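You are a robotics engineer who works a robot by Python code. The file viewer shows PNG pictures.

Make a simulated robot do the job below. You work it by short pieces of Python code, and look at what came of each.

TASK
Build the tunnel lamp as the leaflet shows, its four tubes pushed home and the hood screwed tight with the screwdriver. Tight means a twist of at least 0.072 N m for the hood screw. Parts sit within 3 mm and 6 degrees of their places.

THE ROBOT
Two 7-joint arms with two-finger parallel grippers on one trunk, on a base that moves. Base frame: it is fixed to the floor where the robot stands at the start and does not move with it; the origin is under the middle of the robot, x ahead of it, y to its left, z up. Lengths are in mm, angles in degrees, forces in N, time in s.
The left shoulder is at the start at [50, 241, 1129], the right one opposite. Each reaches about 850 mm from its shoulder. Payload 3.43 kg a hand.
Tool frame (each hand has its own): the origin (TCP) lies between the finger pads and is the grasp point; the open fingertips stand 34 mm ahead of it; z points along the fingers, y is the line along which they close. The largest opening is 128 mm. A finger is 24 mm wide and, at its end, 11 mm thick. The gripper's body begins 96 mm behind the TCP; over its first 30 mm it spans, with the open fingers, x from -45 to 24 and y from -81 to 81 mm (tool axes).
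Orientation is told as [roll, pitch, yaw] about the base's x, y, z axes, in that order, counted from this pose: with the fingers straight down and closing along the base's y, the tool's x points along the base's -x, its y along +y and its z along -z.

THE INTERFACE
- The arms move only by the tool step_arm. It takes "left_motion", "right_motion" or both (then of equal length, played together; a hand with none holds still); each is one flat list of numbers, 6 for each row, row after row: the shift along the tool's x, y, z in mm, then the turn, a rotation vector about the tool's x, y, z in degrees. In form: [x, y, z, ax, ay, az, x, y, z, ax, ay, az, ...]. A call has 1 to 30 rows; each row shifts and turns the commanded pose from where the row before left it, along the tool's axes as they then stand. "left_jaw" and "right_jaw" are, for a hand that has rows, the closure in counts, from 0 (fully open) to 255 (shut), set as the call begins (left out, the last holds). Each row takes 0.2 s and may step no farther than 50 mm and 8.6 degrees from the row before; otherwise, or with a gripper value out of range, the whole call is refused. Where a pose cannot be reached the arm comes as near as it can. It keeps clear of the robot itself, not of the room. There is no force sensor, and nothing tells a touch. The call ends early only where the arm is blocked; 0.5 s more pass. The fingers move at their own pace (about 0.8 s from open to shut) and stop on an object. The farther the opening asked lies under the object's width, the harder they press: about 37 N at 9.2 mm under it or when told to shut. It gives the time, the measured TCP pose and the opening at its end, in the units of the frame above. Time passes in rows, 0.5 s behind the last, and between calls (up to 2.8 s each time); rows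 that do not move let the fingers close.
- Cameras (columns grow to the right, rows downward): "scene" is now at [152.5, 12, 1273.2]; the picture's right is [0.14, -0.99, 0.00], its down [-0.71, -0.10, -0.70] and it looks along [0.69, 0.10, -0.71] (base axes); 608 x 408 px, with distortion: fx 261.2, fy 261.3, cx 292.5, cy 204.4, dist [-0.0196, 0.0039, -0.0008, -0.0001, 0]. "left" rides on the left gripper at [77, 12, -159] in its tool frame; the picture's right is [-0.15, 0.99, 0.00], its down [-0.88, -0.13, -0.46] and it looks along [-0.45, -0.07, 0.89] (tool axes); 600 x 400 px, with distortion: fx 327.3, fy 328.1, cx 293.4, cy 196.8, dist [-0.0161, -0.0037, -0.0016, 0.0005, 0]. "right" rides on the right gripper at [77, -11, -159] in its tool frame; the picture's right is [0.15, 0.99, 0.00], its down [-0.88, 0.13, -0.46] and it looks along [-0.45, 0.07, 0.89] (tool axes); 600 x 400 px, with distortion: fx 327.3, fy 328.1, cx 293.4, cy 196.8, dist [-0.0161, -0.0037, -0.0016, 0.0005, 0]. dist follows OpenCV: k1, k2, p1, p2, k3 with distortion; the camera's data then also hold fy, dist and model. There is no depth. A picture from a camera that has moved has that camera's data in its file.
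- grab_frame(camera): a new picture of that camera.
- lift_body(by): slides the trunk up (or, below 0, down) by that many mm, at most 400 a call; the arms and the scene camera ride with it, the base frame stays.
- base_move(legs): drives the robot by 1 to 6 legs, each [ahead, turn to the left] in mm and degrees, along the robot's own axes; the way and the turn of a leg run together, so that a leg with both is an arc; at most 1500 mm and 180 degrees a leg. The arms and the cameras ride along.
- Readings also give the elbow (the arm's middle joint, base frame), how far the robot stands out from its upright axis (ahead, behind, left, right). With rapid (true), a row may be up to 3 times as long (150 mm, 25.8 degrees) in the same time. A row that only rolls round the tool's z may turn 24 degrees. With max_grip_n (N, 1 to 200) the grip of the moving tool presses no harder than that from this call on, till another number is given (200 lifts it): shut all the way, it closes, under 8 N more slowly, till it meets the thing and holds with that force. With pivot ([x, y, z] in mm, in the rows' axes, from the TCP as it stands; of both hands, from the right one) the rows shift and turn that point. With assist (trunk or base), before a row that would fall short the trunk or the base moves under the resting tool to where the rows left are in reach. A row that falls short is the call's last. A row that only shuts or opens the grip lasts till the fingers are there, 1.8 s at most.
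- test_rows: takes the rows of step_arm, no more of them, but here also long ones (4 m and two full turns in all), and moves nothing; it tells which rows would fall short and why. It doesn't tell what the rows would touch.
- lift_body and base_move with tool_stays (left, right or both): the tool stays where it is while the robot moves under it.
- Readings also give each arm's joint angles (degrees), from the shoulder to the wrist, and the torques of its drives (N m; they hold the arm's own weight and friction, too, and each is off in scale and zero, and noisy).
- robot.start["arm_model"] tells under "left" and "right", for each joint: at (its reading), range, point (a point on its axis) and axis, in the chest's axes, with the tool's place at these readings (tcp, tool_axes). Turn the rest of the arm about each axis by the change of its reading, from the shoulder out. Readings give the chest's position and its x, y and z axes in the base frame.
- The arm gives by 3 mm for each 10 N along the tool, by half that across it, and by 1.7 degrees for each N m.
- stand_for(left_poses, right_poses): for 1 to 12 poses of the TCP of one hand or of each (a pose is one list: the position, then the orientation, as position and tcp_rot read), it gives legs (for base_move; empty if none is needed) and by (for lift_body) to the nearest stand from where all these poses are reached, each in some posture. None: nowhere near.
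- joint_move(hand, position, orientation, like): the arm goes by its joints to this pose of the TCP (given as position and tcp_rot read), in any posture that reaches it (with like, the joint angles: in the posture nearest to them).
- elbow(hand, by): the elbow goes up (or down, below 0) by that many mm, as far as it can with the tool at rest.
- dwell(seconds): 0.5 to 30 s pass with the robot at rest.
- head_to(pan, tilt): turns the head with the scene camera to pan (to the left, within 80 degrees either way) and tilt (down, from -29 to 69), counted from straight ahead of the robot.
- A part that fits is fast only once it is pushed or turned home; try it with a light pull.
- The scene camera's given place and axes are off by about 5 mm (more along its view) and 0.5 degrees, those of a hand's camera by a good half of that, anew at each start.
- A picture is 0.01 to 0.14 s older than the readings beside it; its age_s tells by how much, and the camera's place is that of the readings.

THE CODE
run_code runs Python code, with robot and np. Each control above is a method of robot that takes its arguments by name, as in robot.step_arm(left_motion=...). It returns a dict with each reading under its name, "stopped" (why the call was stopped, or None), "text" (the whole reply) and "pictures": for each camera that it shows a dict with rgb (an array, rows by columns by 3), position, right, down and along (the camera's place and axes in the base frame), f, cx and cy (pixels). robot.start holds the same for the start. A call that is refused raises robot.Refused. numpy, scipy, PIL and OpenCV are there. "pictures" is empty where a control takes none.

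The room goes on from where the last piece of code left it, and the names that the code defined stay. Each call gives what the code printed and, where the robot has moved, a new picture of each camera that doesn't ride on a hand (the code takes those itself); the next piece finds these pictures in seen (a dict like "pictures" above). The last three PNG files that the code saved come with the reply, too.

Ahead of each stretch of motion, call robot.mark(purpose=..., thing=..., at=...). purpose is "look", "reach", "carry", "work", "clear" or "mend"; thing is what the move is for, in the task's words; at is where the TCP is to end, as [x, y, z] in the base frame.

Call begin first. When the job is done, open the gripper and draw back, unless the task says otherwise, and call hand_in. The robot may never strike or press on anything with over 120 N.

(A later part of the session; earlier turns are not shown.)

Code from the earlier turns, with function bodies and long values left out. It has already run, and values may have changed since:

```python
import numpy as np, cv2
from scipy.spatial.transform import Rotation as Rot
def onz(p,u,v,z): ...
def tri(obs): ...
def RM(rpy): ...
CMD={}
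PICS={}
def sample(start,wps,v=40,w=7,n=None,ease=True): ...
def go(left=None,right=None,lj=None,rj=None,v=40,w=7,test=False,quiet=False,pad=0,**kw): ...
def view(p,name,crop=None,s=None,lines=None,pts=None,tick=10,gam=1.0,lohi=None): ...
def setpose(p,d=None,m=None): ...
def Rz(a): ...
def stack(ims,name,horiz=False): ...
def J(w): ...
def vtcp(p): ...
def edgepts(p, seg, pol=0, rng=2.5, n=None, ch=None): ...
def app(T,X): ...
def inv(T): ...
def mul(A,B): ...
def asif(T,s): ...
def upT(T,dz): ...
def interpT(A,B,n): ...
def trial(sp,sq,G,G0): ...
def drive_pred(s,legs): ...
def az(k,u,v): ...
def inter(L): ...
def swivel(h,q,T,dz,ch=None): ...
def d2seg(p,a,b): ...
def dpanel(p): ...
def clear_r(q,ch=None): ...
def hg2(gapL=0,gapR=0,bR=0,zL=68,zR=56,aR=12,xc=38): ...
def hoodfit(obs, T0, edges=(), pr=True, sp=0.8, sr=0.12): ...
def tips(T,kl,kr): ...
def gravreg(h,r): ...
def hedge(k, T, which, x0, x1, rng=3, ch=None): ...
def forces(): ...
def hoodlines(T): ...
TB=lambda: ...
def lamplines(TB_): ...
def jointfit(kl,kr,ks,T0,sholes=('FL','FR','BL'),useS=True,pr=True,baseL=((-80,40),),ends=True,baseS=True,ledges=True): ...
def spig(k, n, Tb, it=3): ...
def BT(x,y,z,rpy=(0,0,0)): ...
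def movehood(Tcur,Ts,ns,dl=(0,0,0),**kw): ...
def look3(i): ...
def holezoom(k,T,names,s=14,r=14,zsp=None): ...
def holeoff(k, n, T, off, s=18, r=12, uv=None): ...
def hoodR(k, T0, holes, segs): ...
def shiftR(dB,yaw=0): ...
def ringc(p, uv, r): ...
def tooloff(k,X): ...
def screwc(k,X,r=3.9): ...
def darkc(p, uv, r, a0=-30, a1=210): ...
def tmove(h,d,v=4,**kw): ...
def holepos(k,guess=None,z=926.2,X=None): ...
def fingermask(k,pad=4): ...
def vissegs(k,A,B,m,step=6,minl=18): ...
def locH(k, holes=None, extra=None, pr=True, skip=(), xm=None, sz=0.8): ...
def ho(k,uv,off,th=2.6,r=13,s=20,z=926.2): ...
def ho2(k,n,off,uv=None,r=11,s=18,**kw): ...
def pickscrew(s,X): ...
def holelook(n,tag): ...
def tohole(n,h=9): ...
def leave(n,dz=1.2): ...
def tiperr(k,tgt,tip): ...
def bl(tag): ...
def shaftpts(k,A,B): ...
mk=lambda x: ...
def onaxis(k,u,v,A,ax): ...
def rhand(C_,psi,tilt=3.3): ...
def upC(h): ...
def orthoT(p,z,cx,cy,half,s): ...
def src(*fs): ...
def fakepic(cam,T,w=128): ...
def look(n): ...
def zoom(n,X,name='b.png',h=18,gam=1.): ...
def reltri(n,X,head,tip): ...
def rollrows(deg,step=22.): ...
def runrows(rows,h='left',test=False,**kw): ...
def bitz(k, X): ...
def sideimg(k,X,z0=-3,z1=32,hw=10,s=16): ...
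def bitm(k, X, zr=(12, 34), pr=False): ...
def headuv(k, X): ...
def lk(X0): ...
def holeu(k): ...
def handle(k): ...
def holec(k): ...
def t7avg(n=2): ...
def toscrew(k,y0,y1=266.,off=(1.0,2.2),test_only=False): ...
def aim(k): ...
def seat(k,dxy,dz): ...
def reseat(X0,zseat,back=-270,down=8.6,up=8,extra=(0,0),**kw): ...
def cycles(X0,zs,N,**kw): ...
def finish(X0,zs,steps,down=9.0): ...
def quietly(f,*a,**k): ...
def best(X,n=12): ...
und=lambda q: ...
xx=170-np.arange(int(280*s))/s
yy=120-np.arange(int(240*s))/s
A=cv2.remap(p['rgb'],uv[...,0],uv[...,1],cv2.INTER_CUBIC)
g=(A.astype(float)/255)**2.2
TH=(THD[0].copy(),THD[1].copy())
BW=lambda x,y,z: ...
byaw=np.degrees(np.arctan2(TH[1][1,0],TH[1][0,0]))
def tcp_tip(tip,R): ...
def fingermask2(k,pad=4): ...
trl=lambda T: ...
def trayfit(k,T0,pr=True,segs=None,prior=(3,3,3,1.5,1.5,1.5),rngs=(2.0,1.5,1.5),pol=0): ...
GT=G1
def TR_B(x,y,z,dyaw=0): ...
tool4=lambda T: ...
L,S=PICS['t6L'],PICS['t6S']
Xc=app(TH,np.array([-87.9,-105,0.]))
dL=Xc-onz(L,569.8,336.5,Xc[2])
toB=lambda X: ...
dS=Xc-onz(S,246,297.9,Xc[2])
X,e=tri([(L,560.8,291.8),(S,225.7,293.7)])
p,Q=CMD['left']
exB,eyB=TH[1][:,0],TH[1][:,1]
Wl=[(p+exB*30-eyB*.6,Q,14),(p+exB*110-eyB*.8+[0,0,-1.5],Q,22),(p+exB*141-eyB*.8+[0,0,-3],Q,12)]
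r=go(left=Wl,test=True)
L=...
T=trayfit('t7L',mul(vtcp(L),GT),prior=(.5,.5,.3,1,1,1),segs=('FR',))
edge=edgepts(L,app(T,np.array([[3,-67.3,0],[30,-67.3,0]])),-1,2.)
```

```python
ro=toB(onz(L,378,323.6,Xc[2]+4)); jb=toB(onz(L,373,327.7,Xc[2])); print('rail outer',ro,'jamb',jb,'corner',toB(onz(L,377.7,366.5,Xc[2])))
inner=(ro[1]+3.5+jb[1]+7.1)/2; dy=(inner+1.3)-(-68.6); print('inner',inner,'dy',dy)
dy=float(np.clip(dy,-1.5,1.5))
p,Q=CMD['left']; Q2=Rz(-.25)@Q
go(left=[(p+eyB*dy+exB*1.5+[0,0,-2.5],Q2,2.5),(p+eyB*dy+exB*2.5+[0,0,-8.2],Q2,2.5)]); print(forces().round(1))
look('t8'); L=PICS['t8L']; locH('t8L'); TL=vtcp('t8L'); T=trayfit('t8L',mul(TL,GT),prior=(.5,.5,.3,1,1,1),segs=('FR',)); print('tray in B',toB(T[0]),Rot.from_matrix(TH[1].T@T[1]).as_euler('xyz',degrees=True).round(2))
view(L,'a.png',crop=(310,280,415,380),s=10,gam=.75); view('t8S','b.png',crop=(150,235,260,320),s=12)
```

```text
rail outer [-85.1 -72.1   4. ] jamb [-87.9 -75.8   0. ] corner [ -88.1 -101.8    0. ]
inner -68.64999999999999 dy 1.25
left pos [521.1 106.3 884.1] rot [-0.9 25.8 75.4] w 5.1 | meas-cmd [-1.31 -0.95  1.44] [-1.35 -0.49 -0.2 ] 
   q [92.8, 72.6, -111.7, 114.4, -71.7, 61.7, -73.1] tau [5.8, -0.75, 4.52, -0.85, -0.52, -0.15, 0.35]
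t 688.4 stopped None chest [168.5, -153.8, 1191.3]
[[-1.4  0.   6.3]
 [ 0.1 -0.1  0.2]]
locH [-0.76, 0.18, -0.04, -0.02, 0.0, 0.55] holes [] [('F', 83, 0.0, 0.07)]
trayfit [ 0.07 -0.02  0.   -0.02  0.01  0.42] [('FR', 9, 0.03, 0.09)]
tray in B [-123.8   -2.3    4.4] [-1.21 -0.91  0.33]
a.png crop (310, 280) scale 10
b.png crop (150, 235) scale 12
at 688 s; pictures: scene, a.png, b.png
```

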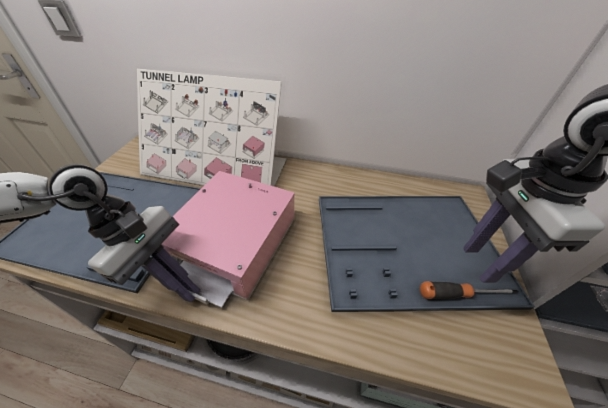

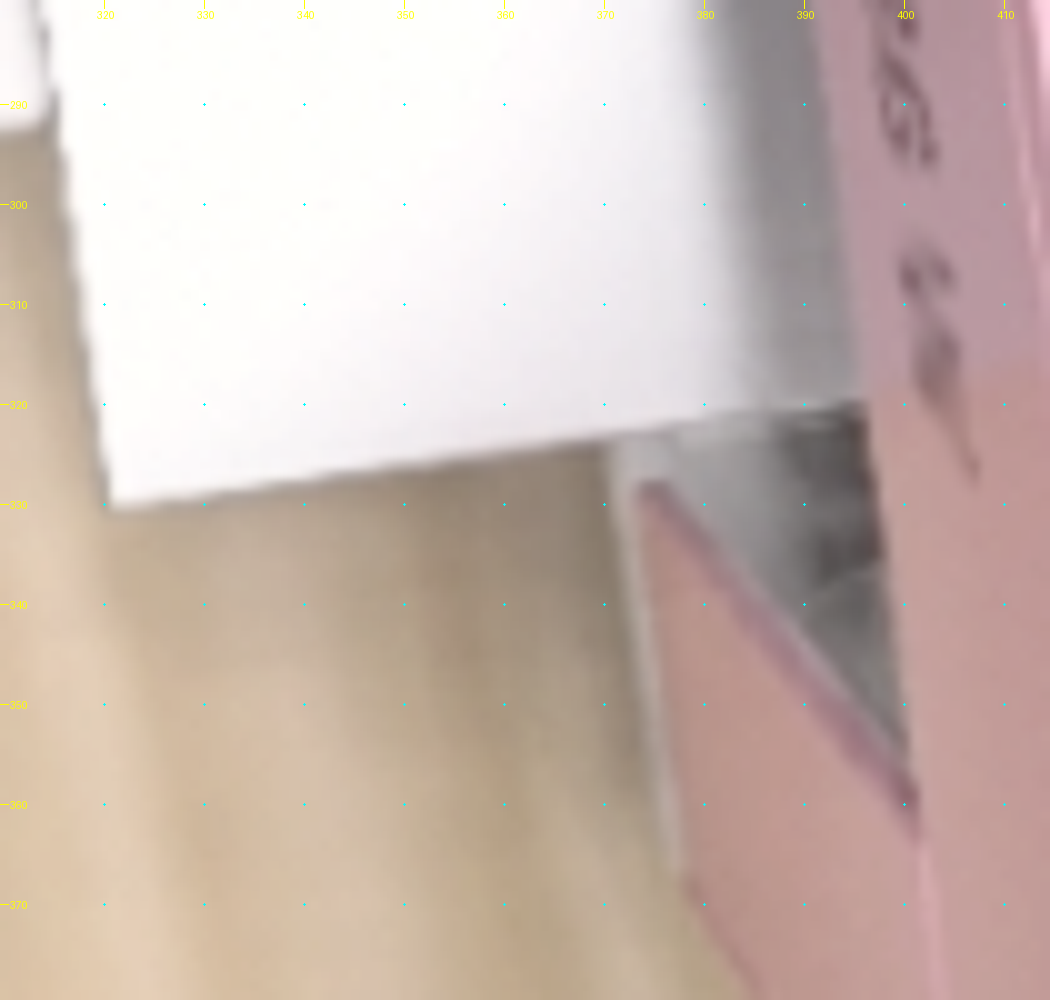

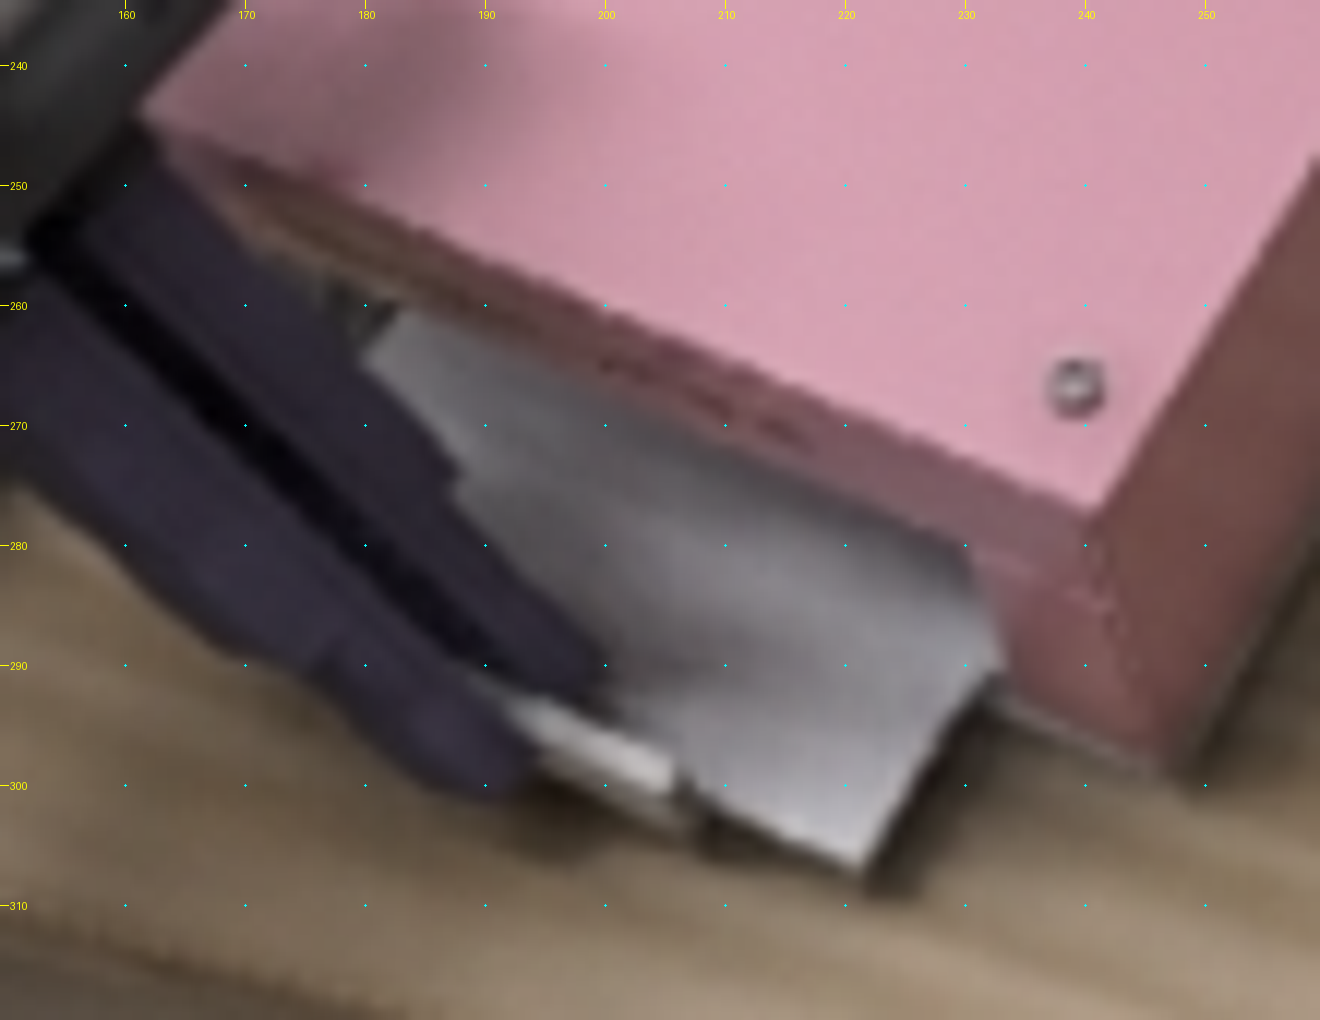

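```python
p,Q=CMD['left']
go(left=[(p+eyB*1.5+[0,0,1.8],Q,1.2),(p+eyB*2.6+[0,0,1.8],Q,1.0),(p+eyB*2.6+[0,0,0.3],Q,1.0)]); print(forces().round(1))
def trayB(n):
    look(n); L=PICS[n+'L']; locH(n+'L'); TL=vtcp(L); T=trayfit(n+'L',mul(TL,GT),prior=(.5,.5,.3,1,1,1),segs=('FR',)); print('tray in B',toB(T[0]),Rot.from_matrix(TH[1].T@T[1]).as_euler('xyz',degrees=True).round(2))
    view(L,'a.png',crop=(310,280,415,380),s=10,gam=.75); view(n+'S','b.png',crop=(150,235,260,320),s=12); return L
L=trayB('t9')
```

```text
left pos [521.6 107.7 882.9] rot [-0.4 24.5 75.5] w 5.0 | meas-cmd [-1.43 -2.08 -0.06] [ 0.02 -0.37 -0.32] 
   q [93.0, 72.1, -111.9, 114.4, -72.9, 62.3, -71.9] tau [7.04, 1.58, 5.79, -1.62, -0.31, 0.12, 0.19]
t 690.0 stopped None chest [169.0, -154.2, 1191.3]
[[-0.8 -3.3 -0.3]
 [-0.2  0.1  0.1]]
locH [-0.98, 0.22, -0.05, -0.02, 0.0, 0.51] holes [] [('F', 84, 0.01, 0.08)]
trayfit [ 0.06 -0.01  0.   -0.    0.    0.06] [('FR', 9, -0.02, 0.1)]
tray in B [-123.7    0.5    3. ] [ 0.11 -0.43  0.11]
a.png crop (310, 280) scale 10
b.png crop (150, 235) scale 12
at 690 s; pictures: scene, a.png, b.png
```

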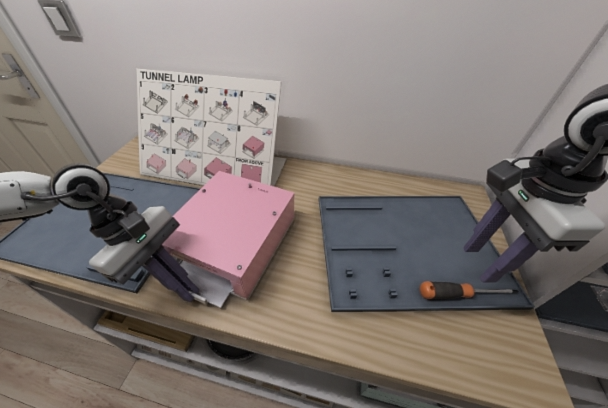

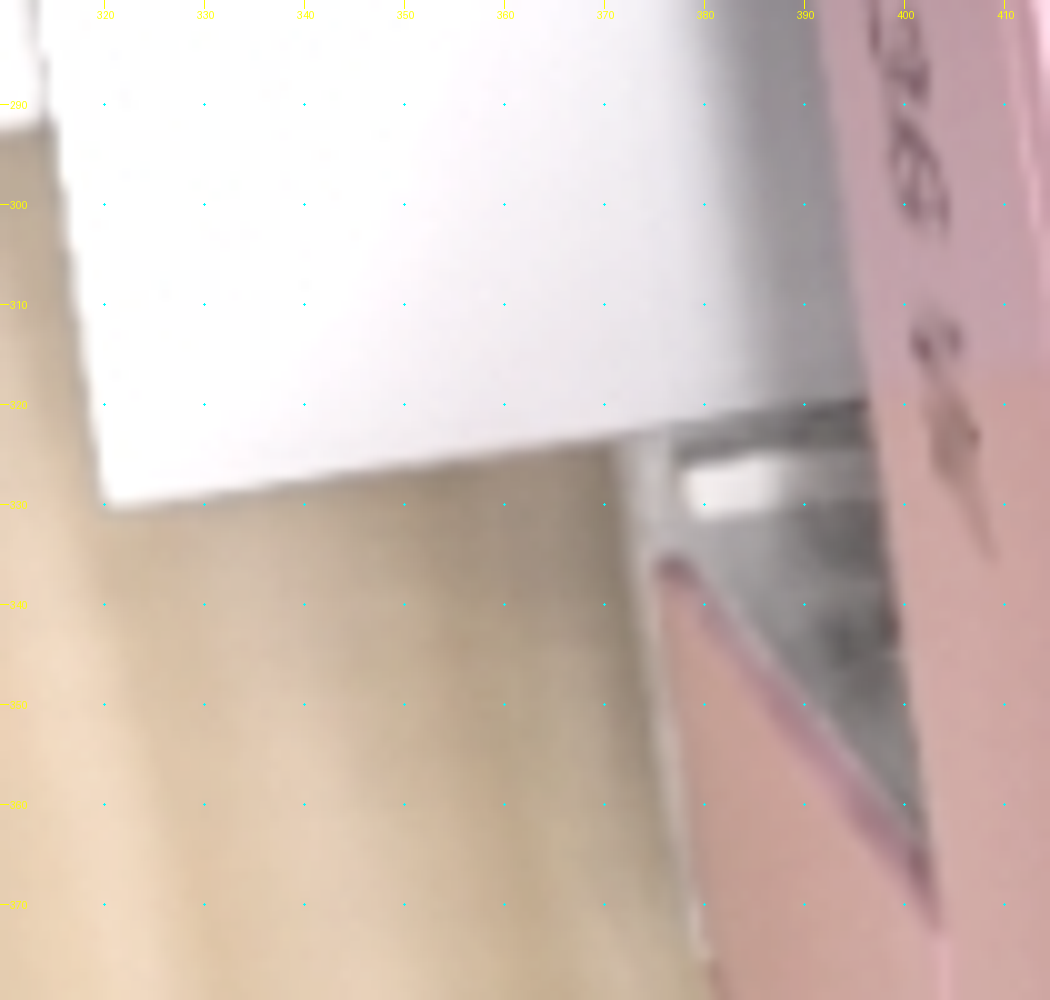

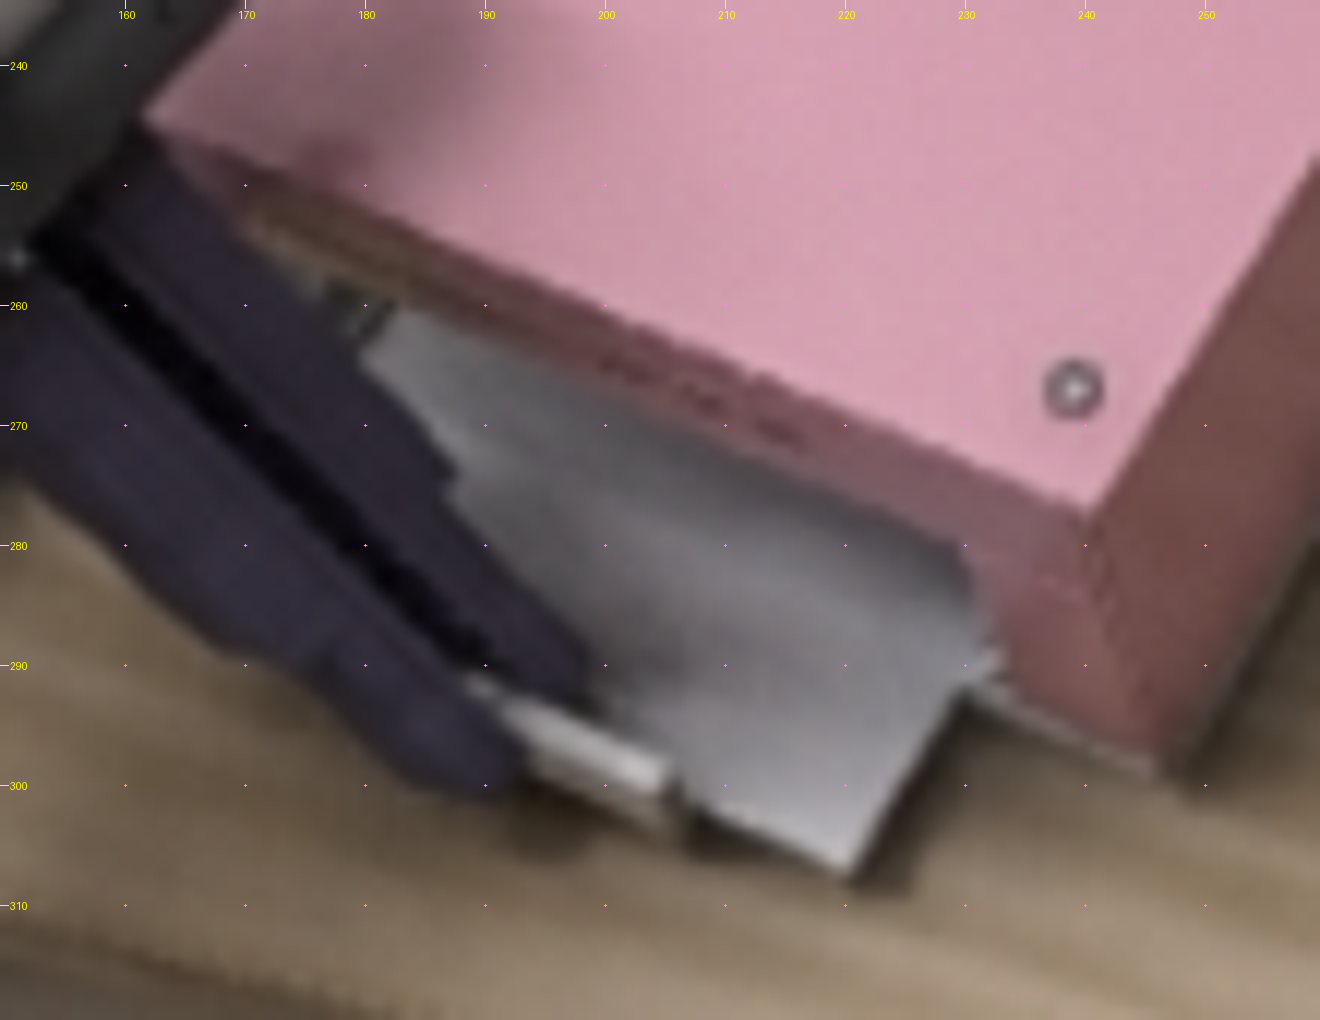

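```python
p,Q=CMD['left']
robot.mark(purpose='clear',thing='slide-in tray',at=[float(x) for x in p+[0,0,20]])
go(left=[(p-eyB*1.2+[0,0,-.6],Q)],v=1,lj=J(15)); print(forces().round(1))
p,Q=CMD['left']
RP=Rot.from_rotvec(-12*eyB,degrees=True).as_matrix()@RM([0,22,byaw+90]); Pc=np.array([0,-11,32.])
pose_c=lambda x,z,y=0.: (BW(x,y,z)-RP@Pc+[0,1,1.5],RP)
Wl=[(p+[0,0,19],Q,9),pose_c(-133,871)+(9,),pose_c(-138,858)+(7,),pose_c(-136,851)+(5,)]
for a in sample(CMD['left'],Wl,20,4):
    c=app(inv(TH),app(a,np.array([[x,y,34.] for x in (-12,12) for y in (-18.5,-7.5,7.5)]))); b=app(inv(TH),app(a,np.array([[-12,-30,-60.],[12,-30,-60],[-45,-81,-96],[24,-81,-96]])))
    print('rear finger x',c[[0,1],0].round(1),'z',c[[0,1],2].round(1),'lowest',c[:,2].min().round(1),'upper',b[:2,0].round(),'body z',b[2:,2].round())
r=go(left=Wl+[pose_c(-92,851)],v=20,w=4,test=True)
```

```text
left pos [522.6 107.6 880.9] rot [-0.4 24.6 75.5] w 15.1 | meas-cmd [-0.15 -1.01 -1.46] [-0.07 -0.35 -0.32] 
   q [92.8, 72.1, -111.9, 114.3, -72.9, 62.1, -72.0] tau [7.38, -0.09, 5.76, 1.63, 0.21, -0.07, 0.11]
t 691.1 stopped None chest [168.7, -153.8, 1191.6]
[[ 0.3  0.4  0.8]
 [-0.1  0.2 -0.1]]
rear finger x [-107.3 -118.3] z [8.5 8.5] lowest 8.5 upper [-96. -96.] body z [113. 142.]
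rear finger x [-107.3 -118.3] z [18.6 18.6] lowest 18.6 upper [-96. -96.] body z [123. 152.]
rear finger x [-107.1 -118.1] z [22.4 22.3] lowest 22.2 upper [-96. -96.] body z [127. 156.]
rear finger x [-110.2 -121.2] z [23.3 22.6] lowest 21.5 upper [-105. -105.] body z [133. 161.]
rear finger x [-117.7 -128.6] z [24.  22.6] lowest 20.7 upper [-118. -119.] body z [138. 165.]
rear finger x [-123.9 -134.7] z [24.5 22.4] lowest 19.6 upper [-129. -131.] body z [142. 168.]
rear finger x [-126.9 -137.7] z [21.8 19.5] lowest 16.4 upper [-134. -136.] body z [141. 166.]
rear finger x [-129.2 -140. ] z [14.6 12.4] lowest 9.2 upper [-136. -138.] body z [133. 159.]
rear finger x [-129.4 -140.2] z [9.2 6.9] lowest 3.8 upper [-136. -138.] body z [128. 153.]
rear finger x [-128.4 -139.2] z [6.  3.7] lowest 0.6 upper [-135. -137.] body z [125. 150.]
rear finger x [-127.6 -138.3] z [4.6 2.4] lowest -0.8 upper [-134. -136.] body z [123. 149.]
13 every row is in reach
at 691 s; pictures: scene
```

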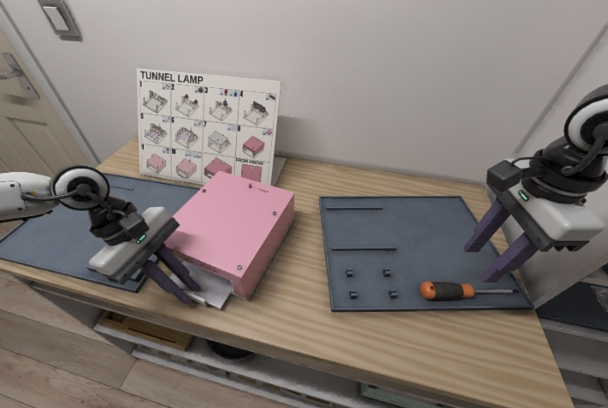

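```python
RP=Rot.from_rotvec(-11*eyB,degrees=True).as_matrix()@RM([0,22,byaw+90]); Pc=np.array([0,-18.5,32.])
Wl=[(p+[0,0,19],Q,9),pose_c(-130,873)+(10,),pose_c(-138,862)+(8,),pose_c(-135,853)+(6,),pose_c(-125,852.5)+(6,),pose_c(-98,852.5)+(7,)]
for a in sample(CMD['left'],Wl,20,4):
    c=app(inv(TH),app(a,np.array([[x,y,34.] for x in (-12,12) for y in (-18.5,-7.5,18.5)]))); b=app(inv(TH),app(a,np.array([[-12,-30,-60.],[12,-27.5,-8],[-45,-81,-96],[24,-81,-96]])))
    print('rear finger x',c[[0,1],0].round(1),'z',c[[0,1],2].round(1),'lowest',c[:,2].min().round(1),'upper',b[:2,0].round(),'body z',b[2:,2].round())
r=go(left=Wl,v=20,w=4,test=True)
```

```text
rear finger x [-107.3 -118.3] z [8.8 8.8] lowest 8.8 upper [-96. -98.] body z [113. 142.]
rear finger x [-107.3 -118.3] z [19.1 19.1] lowest 19.1 upper [-96. -98.] body z [124. 152.]
rear finger x [-107.1 -118.1] z [22.5 22.3] lowest 22.0 upper [-97. -99.] body z [128. 157.]
rear finger x [-113. -124.] z [23.5 22.7] lowest 20.7 upper [-108. -108.] body z [134. 162.]
rear finger x [-123.4 -134.3] z [24.5 22.9] lowest 19.2 upper [-124. -121.] body z [139. 166.]
rear finger x [-130.3 -141.1] z [24.6 22.5] lowest 17.6 upper [-136. -131.] body z [143. 168.]
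rear finger x [-135.8 -146.6] z [18.2 16.1] lowest 11.1 upper [-141. -136.] body z [136. 162.]
rear finger x [-136.8 -147.6] z [11.4  9.3] lowest 4.3 upper [-142. -137.] body z [129. 155.]
rear finger x [-134.7 -145.5] z [5.5 3.4] lowest -1.5 upper [-140. -135.] body z [124. 149.]
rear finger x [-130.6 -141.4] z [4.7 2.6] lowest -2.3 upper [-136. -131.] body z [123. 148.]
rear finger x [-124.1 -134.9] z [4.6 2.5] lowest -2.5 upper [-129. -124.] body z [123. 148.]
rear finger x [-118.  -128.8] z [4.6 2.5] lowest -2.5 upper [-123. -118.] body z [123. 148.]
rear finger x [-111.6 -122.4] z [4.6 2.5] lowest -2.5 upper [-117. -112.] body z [123. 148.]
rear finger x [-104.8 -115.6] z [4.6 2.5] lowest -2.5 upper [-110. -105.] body z [123. 148.]
rear finger x [ -99.6 -110.4] z [4.6 2.5] lowest -2.5 upper [-105. -100.] body z [123. 148.]
rear finger x [ -97.  -107.8] z [4.6 2.5] lowest -2.5 upper [-102.  -97.] body z [123. 148.]
16 every row is in reach
at 691 s; pictures: scene
```

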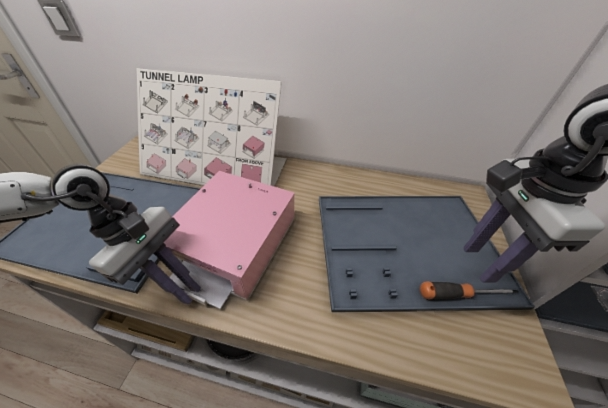

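```python
Wl=[(p+[0,0,19],Q,9),pose_c(-130,873)+(10,),pose_c(-138,862)+(8,),pose_c(-135,854)+(6,),pose_c(-125,853.5)+(6,),pose_c(-98,853.5)+(7,)]
robot.mark(purpose='work',thing='slide-in tray',at=[float(x) for x in Wl[-1][0]])
go(left=Wl,v=20,w=4); print(forces().round(1))
look('t10'); L=PICS['t10L']; locH('t10L')
T=(BW(-93,0,845.2),Rz(byaw))
view(L,'a.png',crop=(240,120,420,400),s=3.6,lines=hoodlines(TH)+trl(T)); view(L,'c.png',crop=(290,230,390,370),s=7,gam=.8); view('t10S','b.png',crop=(150,225,260,320),s=11)
```

```text
left pos [526.1 110.2 878.4] rot [-11.8  21.3  71.5] w 15.0 | meas-cmd [-0.72  0.6  -2.19] [ 0.27 -0.05 -0.28] 
   q [90.7, 78.1, -110.8, 121.8, -84.1, 53.8, -69.7] tau [6.14, 0.14, 5.99, 1.29, 0.17, -0.37, 0.01]
t 694.6 stopped None chest [168.8, -153.8, 1191.7]
[[-0.   0.2 -0.1]
 [ 0.3 -0.   0.6]]
locH [-1.39, 0.28, -0.12, -0.02, 0.0, 0.42] holes [] [('F', 80, 0.01, 0.09)]
a.png crop (240, 120) scale 3.6
c.png crop (290, 230) scale 7
b.png crop (150, 225) scale 11
at 695 s; pictures: scene, a.png, c.png, b.png
```

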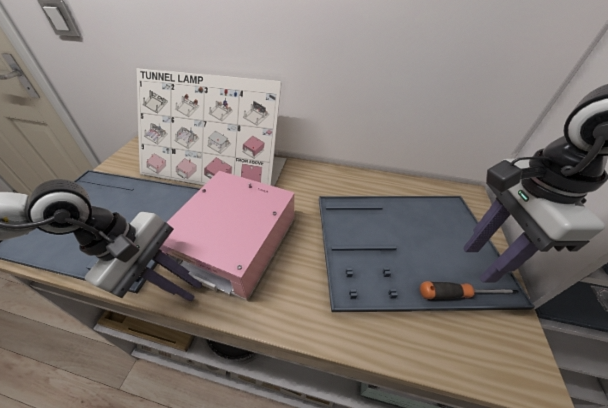

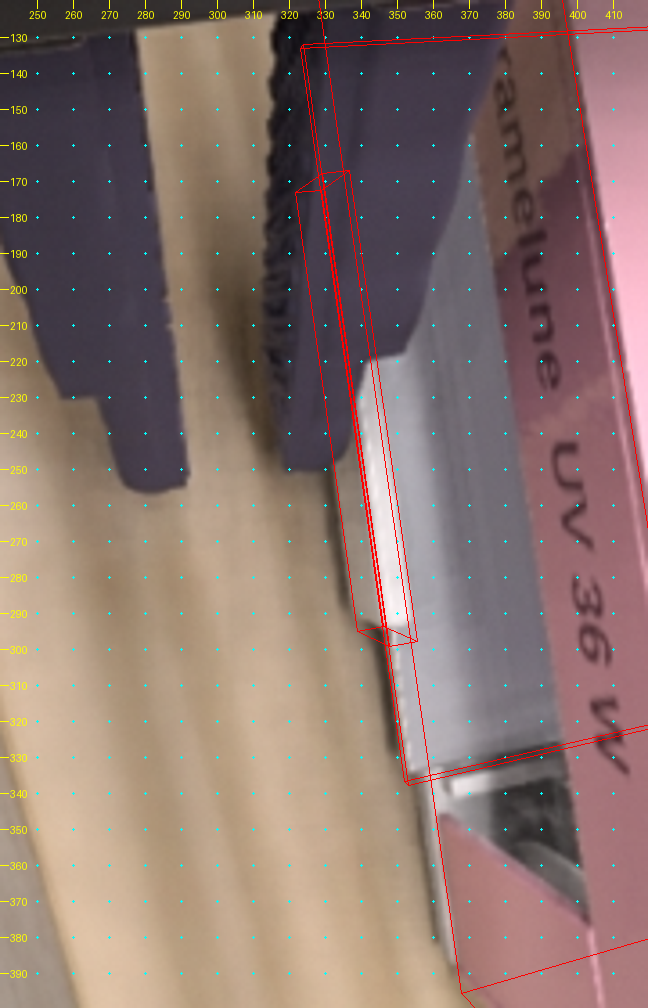

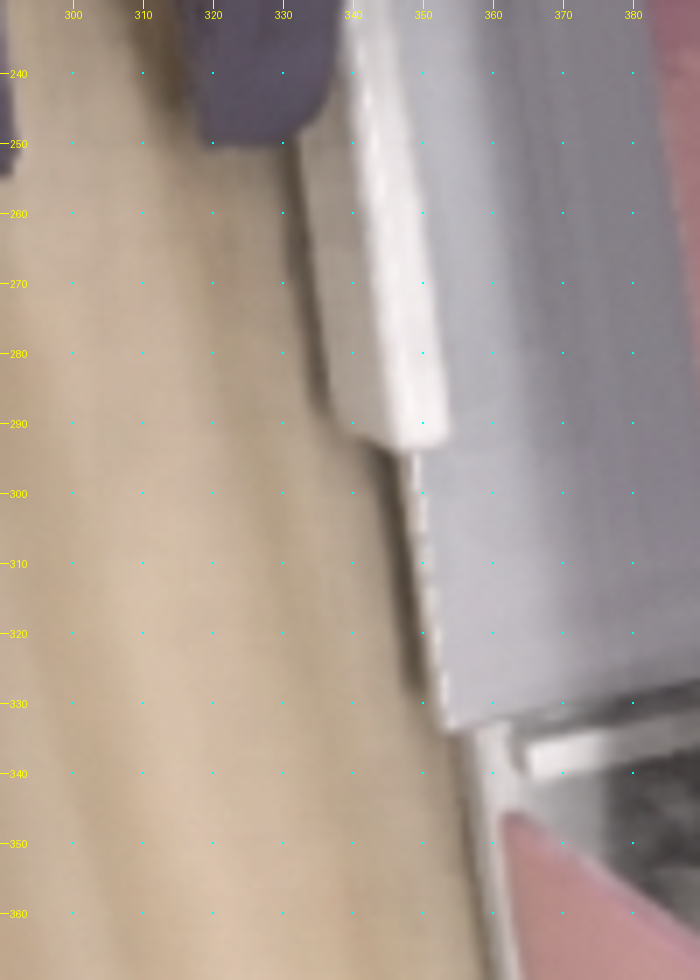

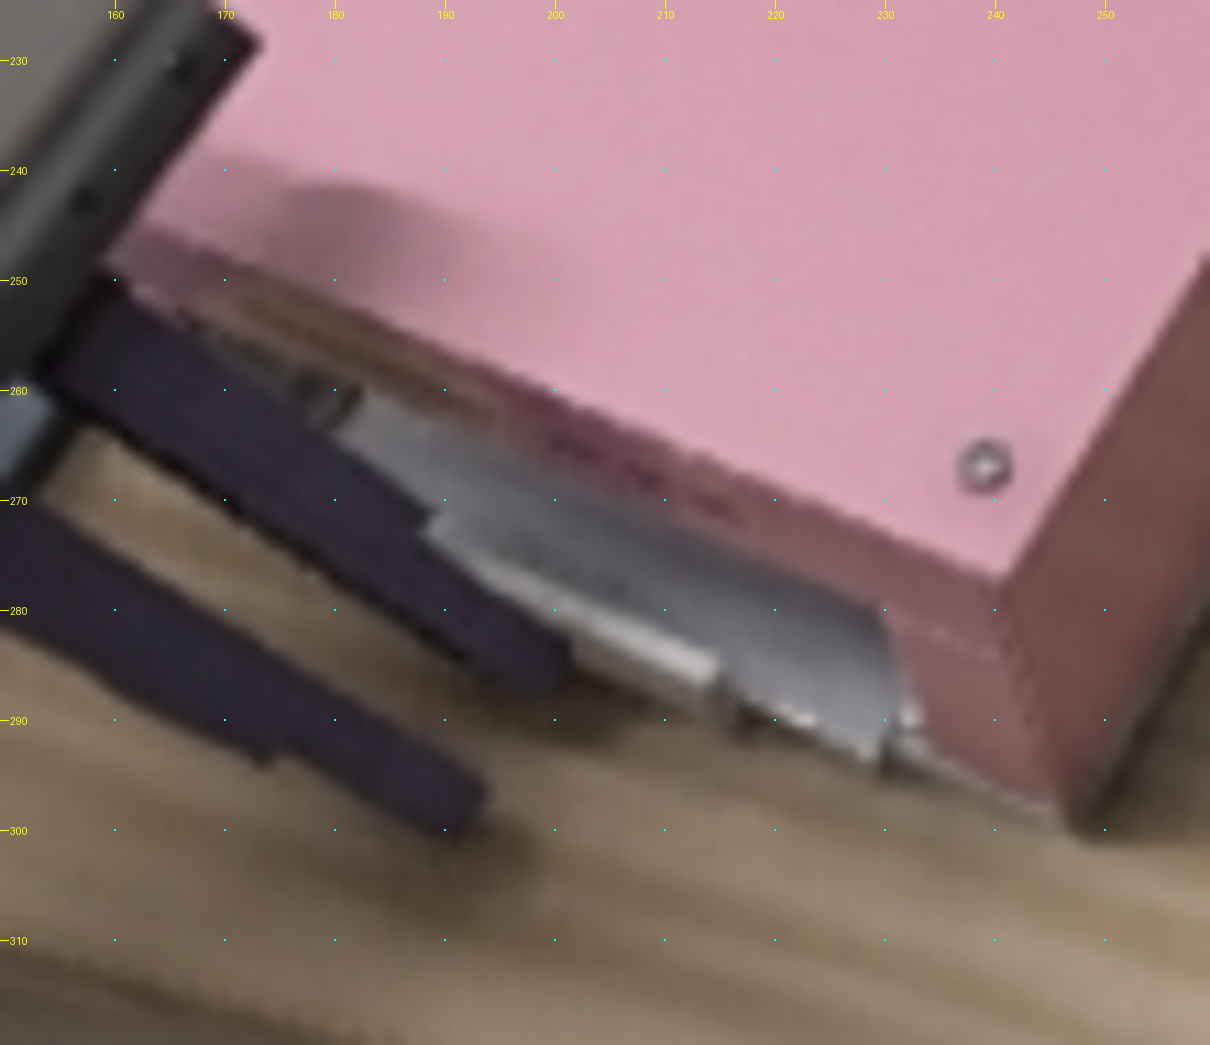

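```python
def trayx(n):
    L=PICS[n+'L']; z=TH[0][2]
    hb=edgepts(L,app(TH,np.array([[-87.9,-80,0],[-87.9,-98,0.]])),0,2.2); xb=np.median([toB(onz(L,u,v,z))[0] for u,v in hb]); return xb
p,Q=CMD['left']
go(left=[(p+exB*5.4,Q)],v=2.5); print(forces().round(1))
look('t11'); L=PICS['t11L']; locH('t11L')
T=(BW(-87.9,2,845.2),Rz(byaw))
view(L,'a.png',crop=(290,230,390,370),s=7,lines=hoodlines(TH)+trl(T)); view(L,'c.png',crop=(290,230,390,370),s=7,gam=.8); view('t11S','b.png',crop=(150,225,260,320),s=11)
```

```text
left pos [532.1 107.2 879. ] rot [-11.7  21.3  71.5] w 14.9 | meas-cmd [ 0.04 -1.11 -1.59] [ 0.3   0.04 -0.31] 
   q [90.7, 77.0, -110.4, 120.9, -83.7, 53.9, -69.6] tau [7.27, -0.14, 6.6, 0.68, 0.04, -0.65, 0.04]
t 695.9 stopped None chest [168.7, -153.8, 1191.6]
[[-1.3 -0.  -0.9]
 [ 0.4  0.3 -0.2]]
locH [-1.62, 0.31, -0.12, -0.02, 0.0, 0.42] holes [] [('F', 70, 0.01, 0.07)]
a.png crop (290, 230) scale 7
c.png crop (290, 230) scale 7
b.png crop (150, 225) scale 11
at 696 s; pictures: scene, a.png, c.png, b.png
```

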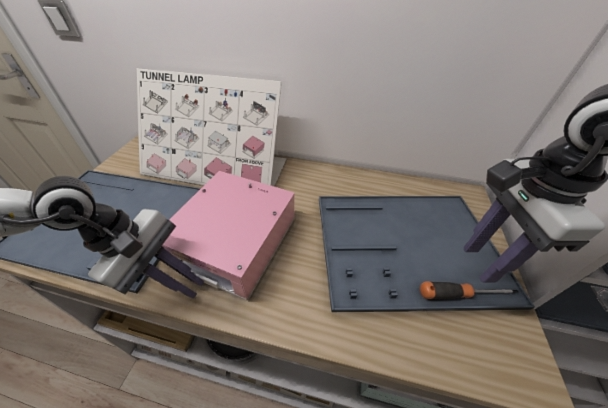

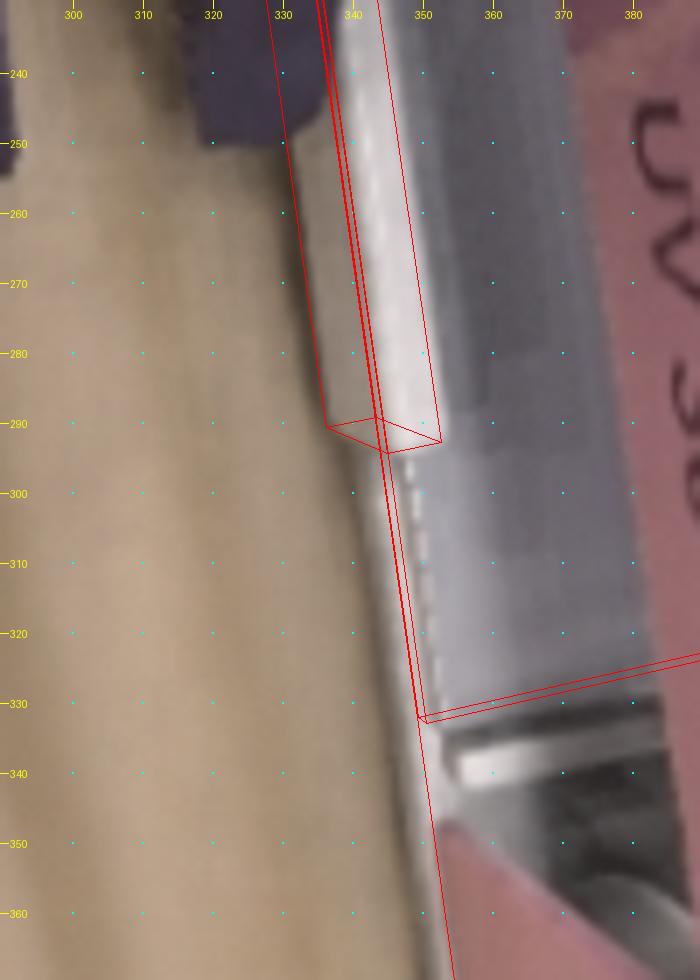

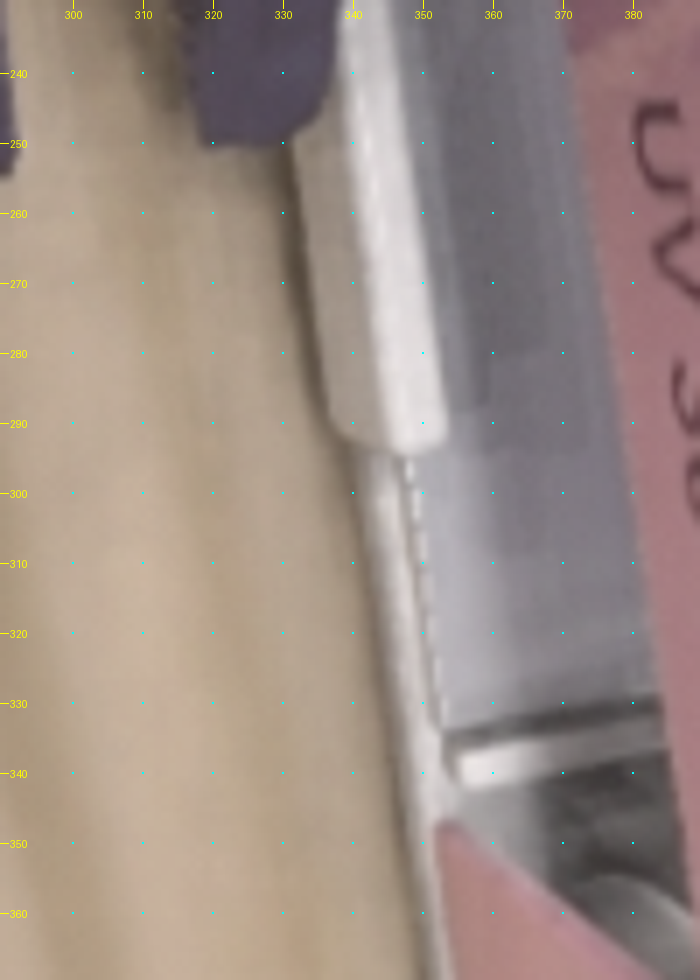

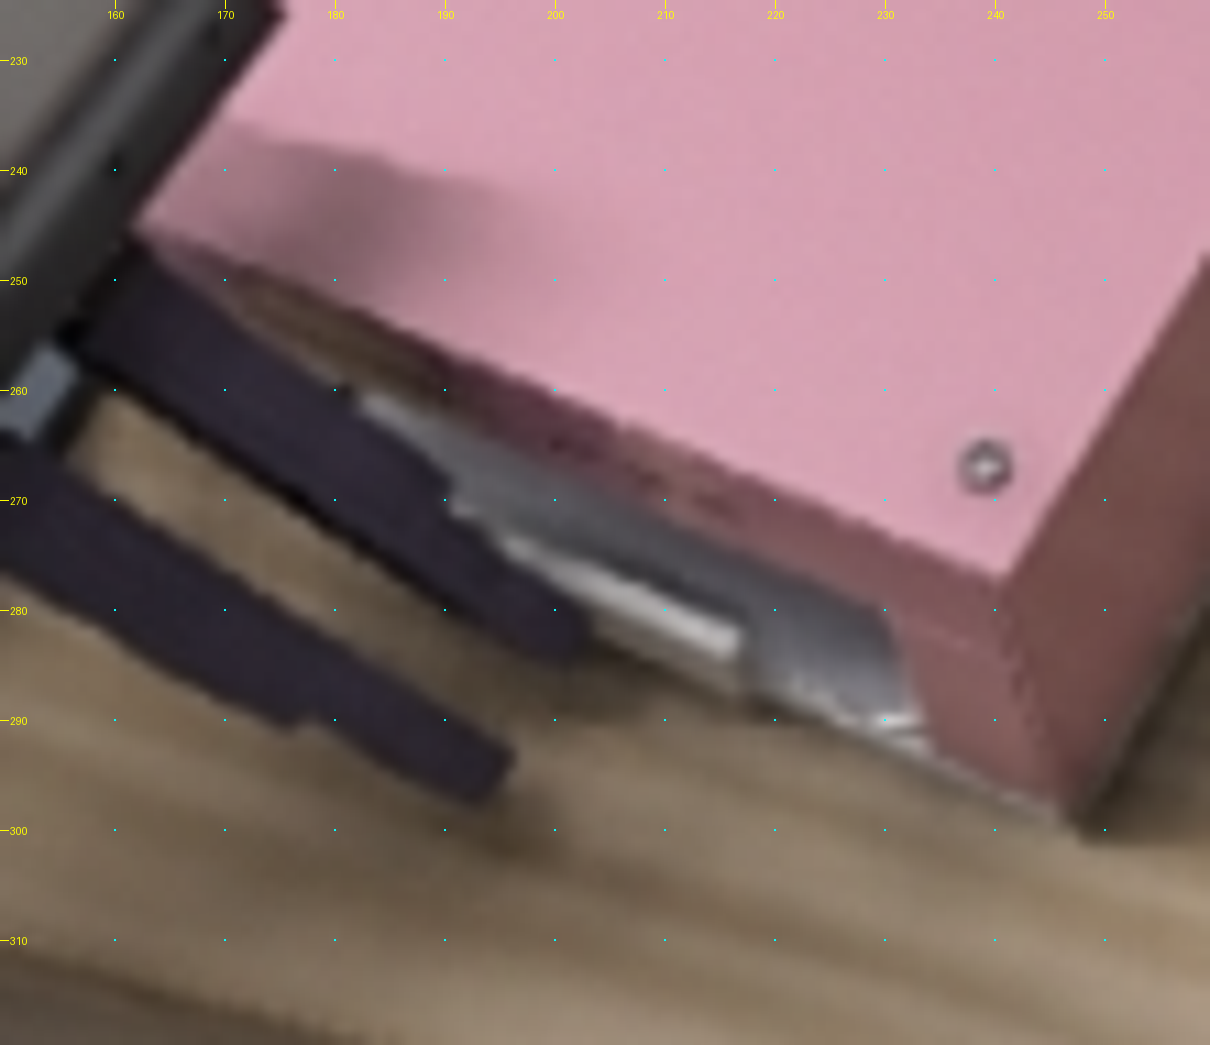

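```python
def half(pr,xs):
    lo,hi=pr[:8].mean(),pr[-8:].mean(); i=np.argmin(pr); j=i+np.where(pr[i:]>(pr[i]+hi)/2)[0][0]; return round(xs[j],2),round(xs[i],2)
gg=g[...,1] if g.ndim==3 else None
A_=(A.astype(float)/255)**2.2; gg=A_[...,1]
m=(abs(yy)>55)&(abs(yy)<85)
i=(xx<-78)&(xx>-97); print('front',half(gg[i][:,m].mean(1),xx[i]))
i=(xx>142)&(xx<162); print('rear',half(gg[i][:,m].mean(1)[::-1],xx[i][::-1]))
m=(xx>-50)&(xx<50)
i=(yy>97)&(yy<114); print('left',half(gg[m][:,i].mean(0)[::-1],yy[i][::-1])); i=(yy<-97)&(yy>-114); print('right',half(gg[m][:,i].mean(0),yy[i]))
for x0,y0 in ((72,92),(72,-92),(-72,92),(-72,-92)):
    mi=abs(xx-x0)<9; mj=abs(yy-y0)<8; sub=A_[...,0][mi][:,mj]; w=np.clip(np.median(sub)*.75-sub,0,None); print((w.sum(1)@xx[mi]/w.sum()).round(2),(w.sum(0)@yy[mj]/w.sum()).round(2))
print([ (k,PICS[k].keys()) for k in ('Ld5',)])
view('Ld5','a.png',crop=(0,130,400,400),s=4,gam=1.6); view('La3','b.png',crop=(330,190,600,400),s=5,gam=2.0)
stack([view(k,None,s=1.3,gam=1.3) for k in ('Lc1','Lb3')],'c.png',True)
```

```text
front (np.float64(-90.25), np.float64(-86.25))
rear (np.float64(154.75), np.float64(151.25))
left (np.float64(107.75), np.float64(103.75))
right (np.float64(-106.25), np.float64(-101.0))
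72.74 92.74
71.9 -91.46
-72.54 92.32
-72.72 -91.69
[('Ld5', dict_keys(['position', 'right', 'down', 'along', 'f', 'cx', 'cy', 'fy', 'dist', 'model', 'age_s', 'rgb', 'cam', 'tcp', 'cmd', 'w', 'fl', 'st', 'raw']))]
a.png crop (0, 130) scale 4
b.png crop (330, 190) scale 5
at 696 s; pictures: a.png, b.png, c.png
```

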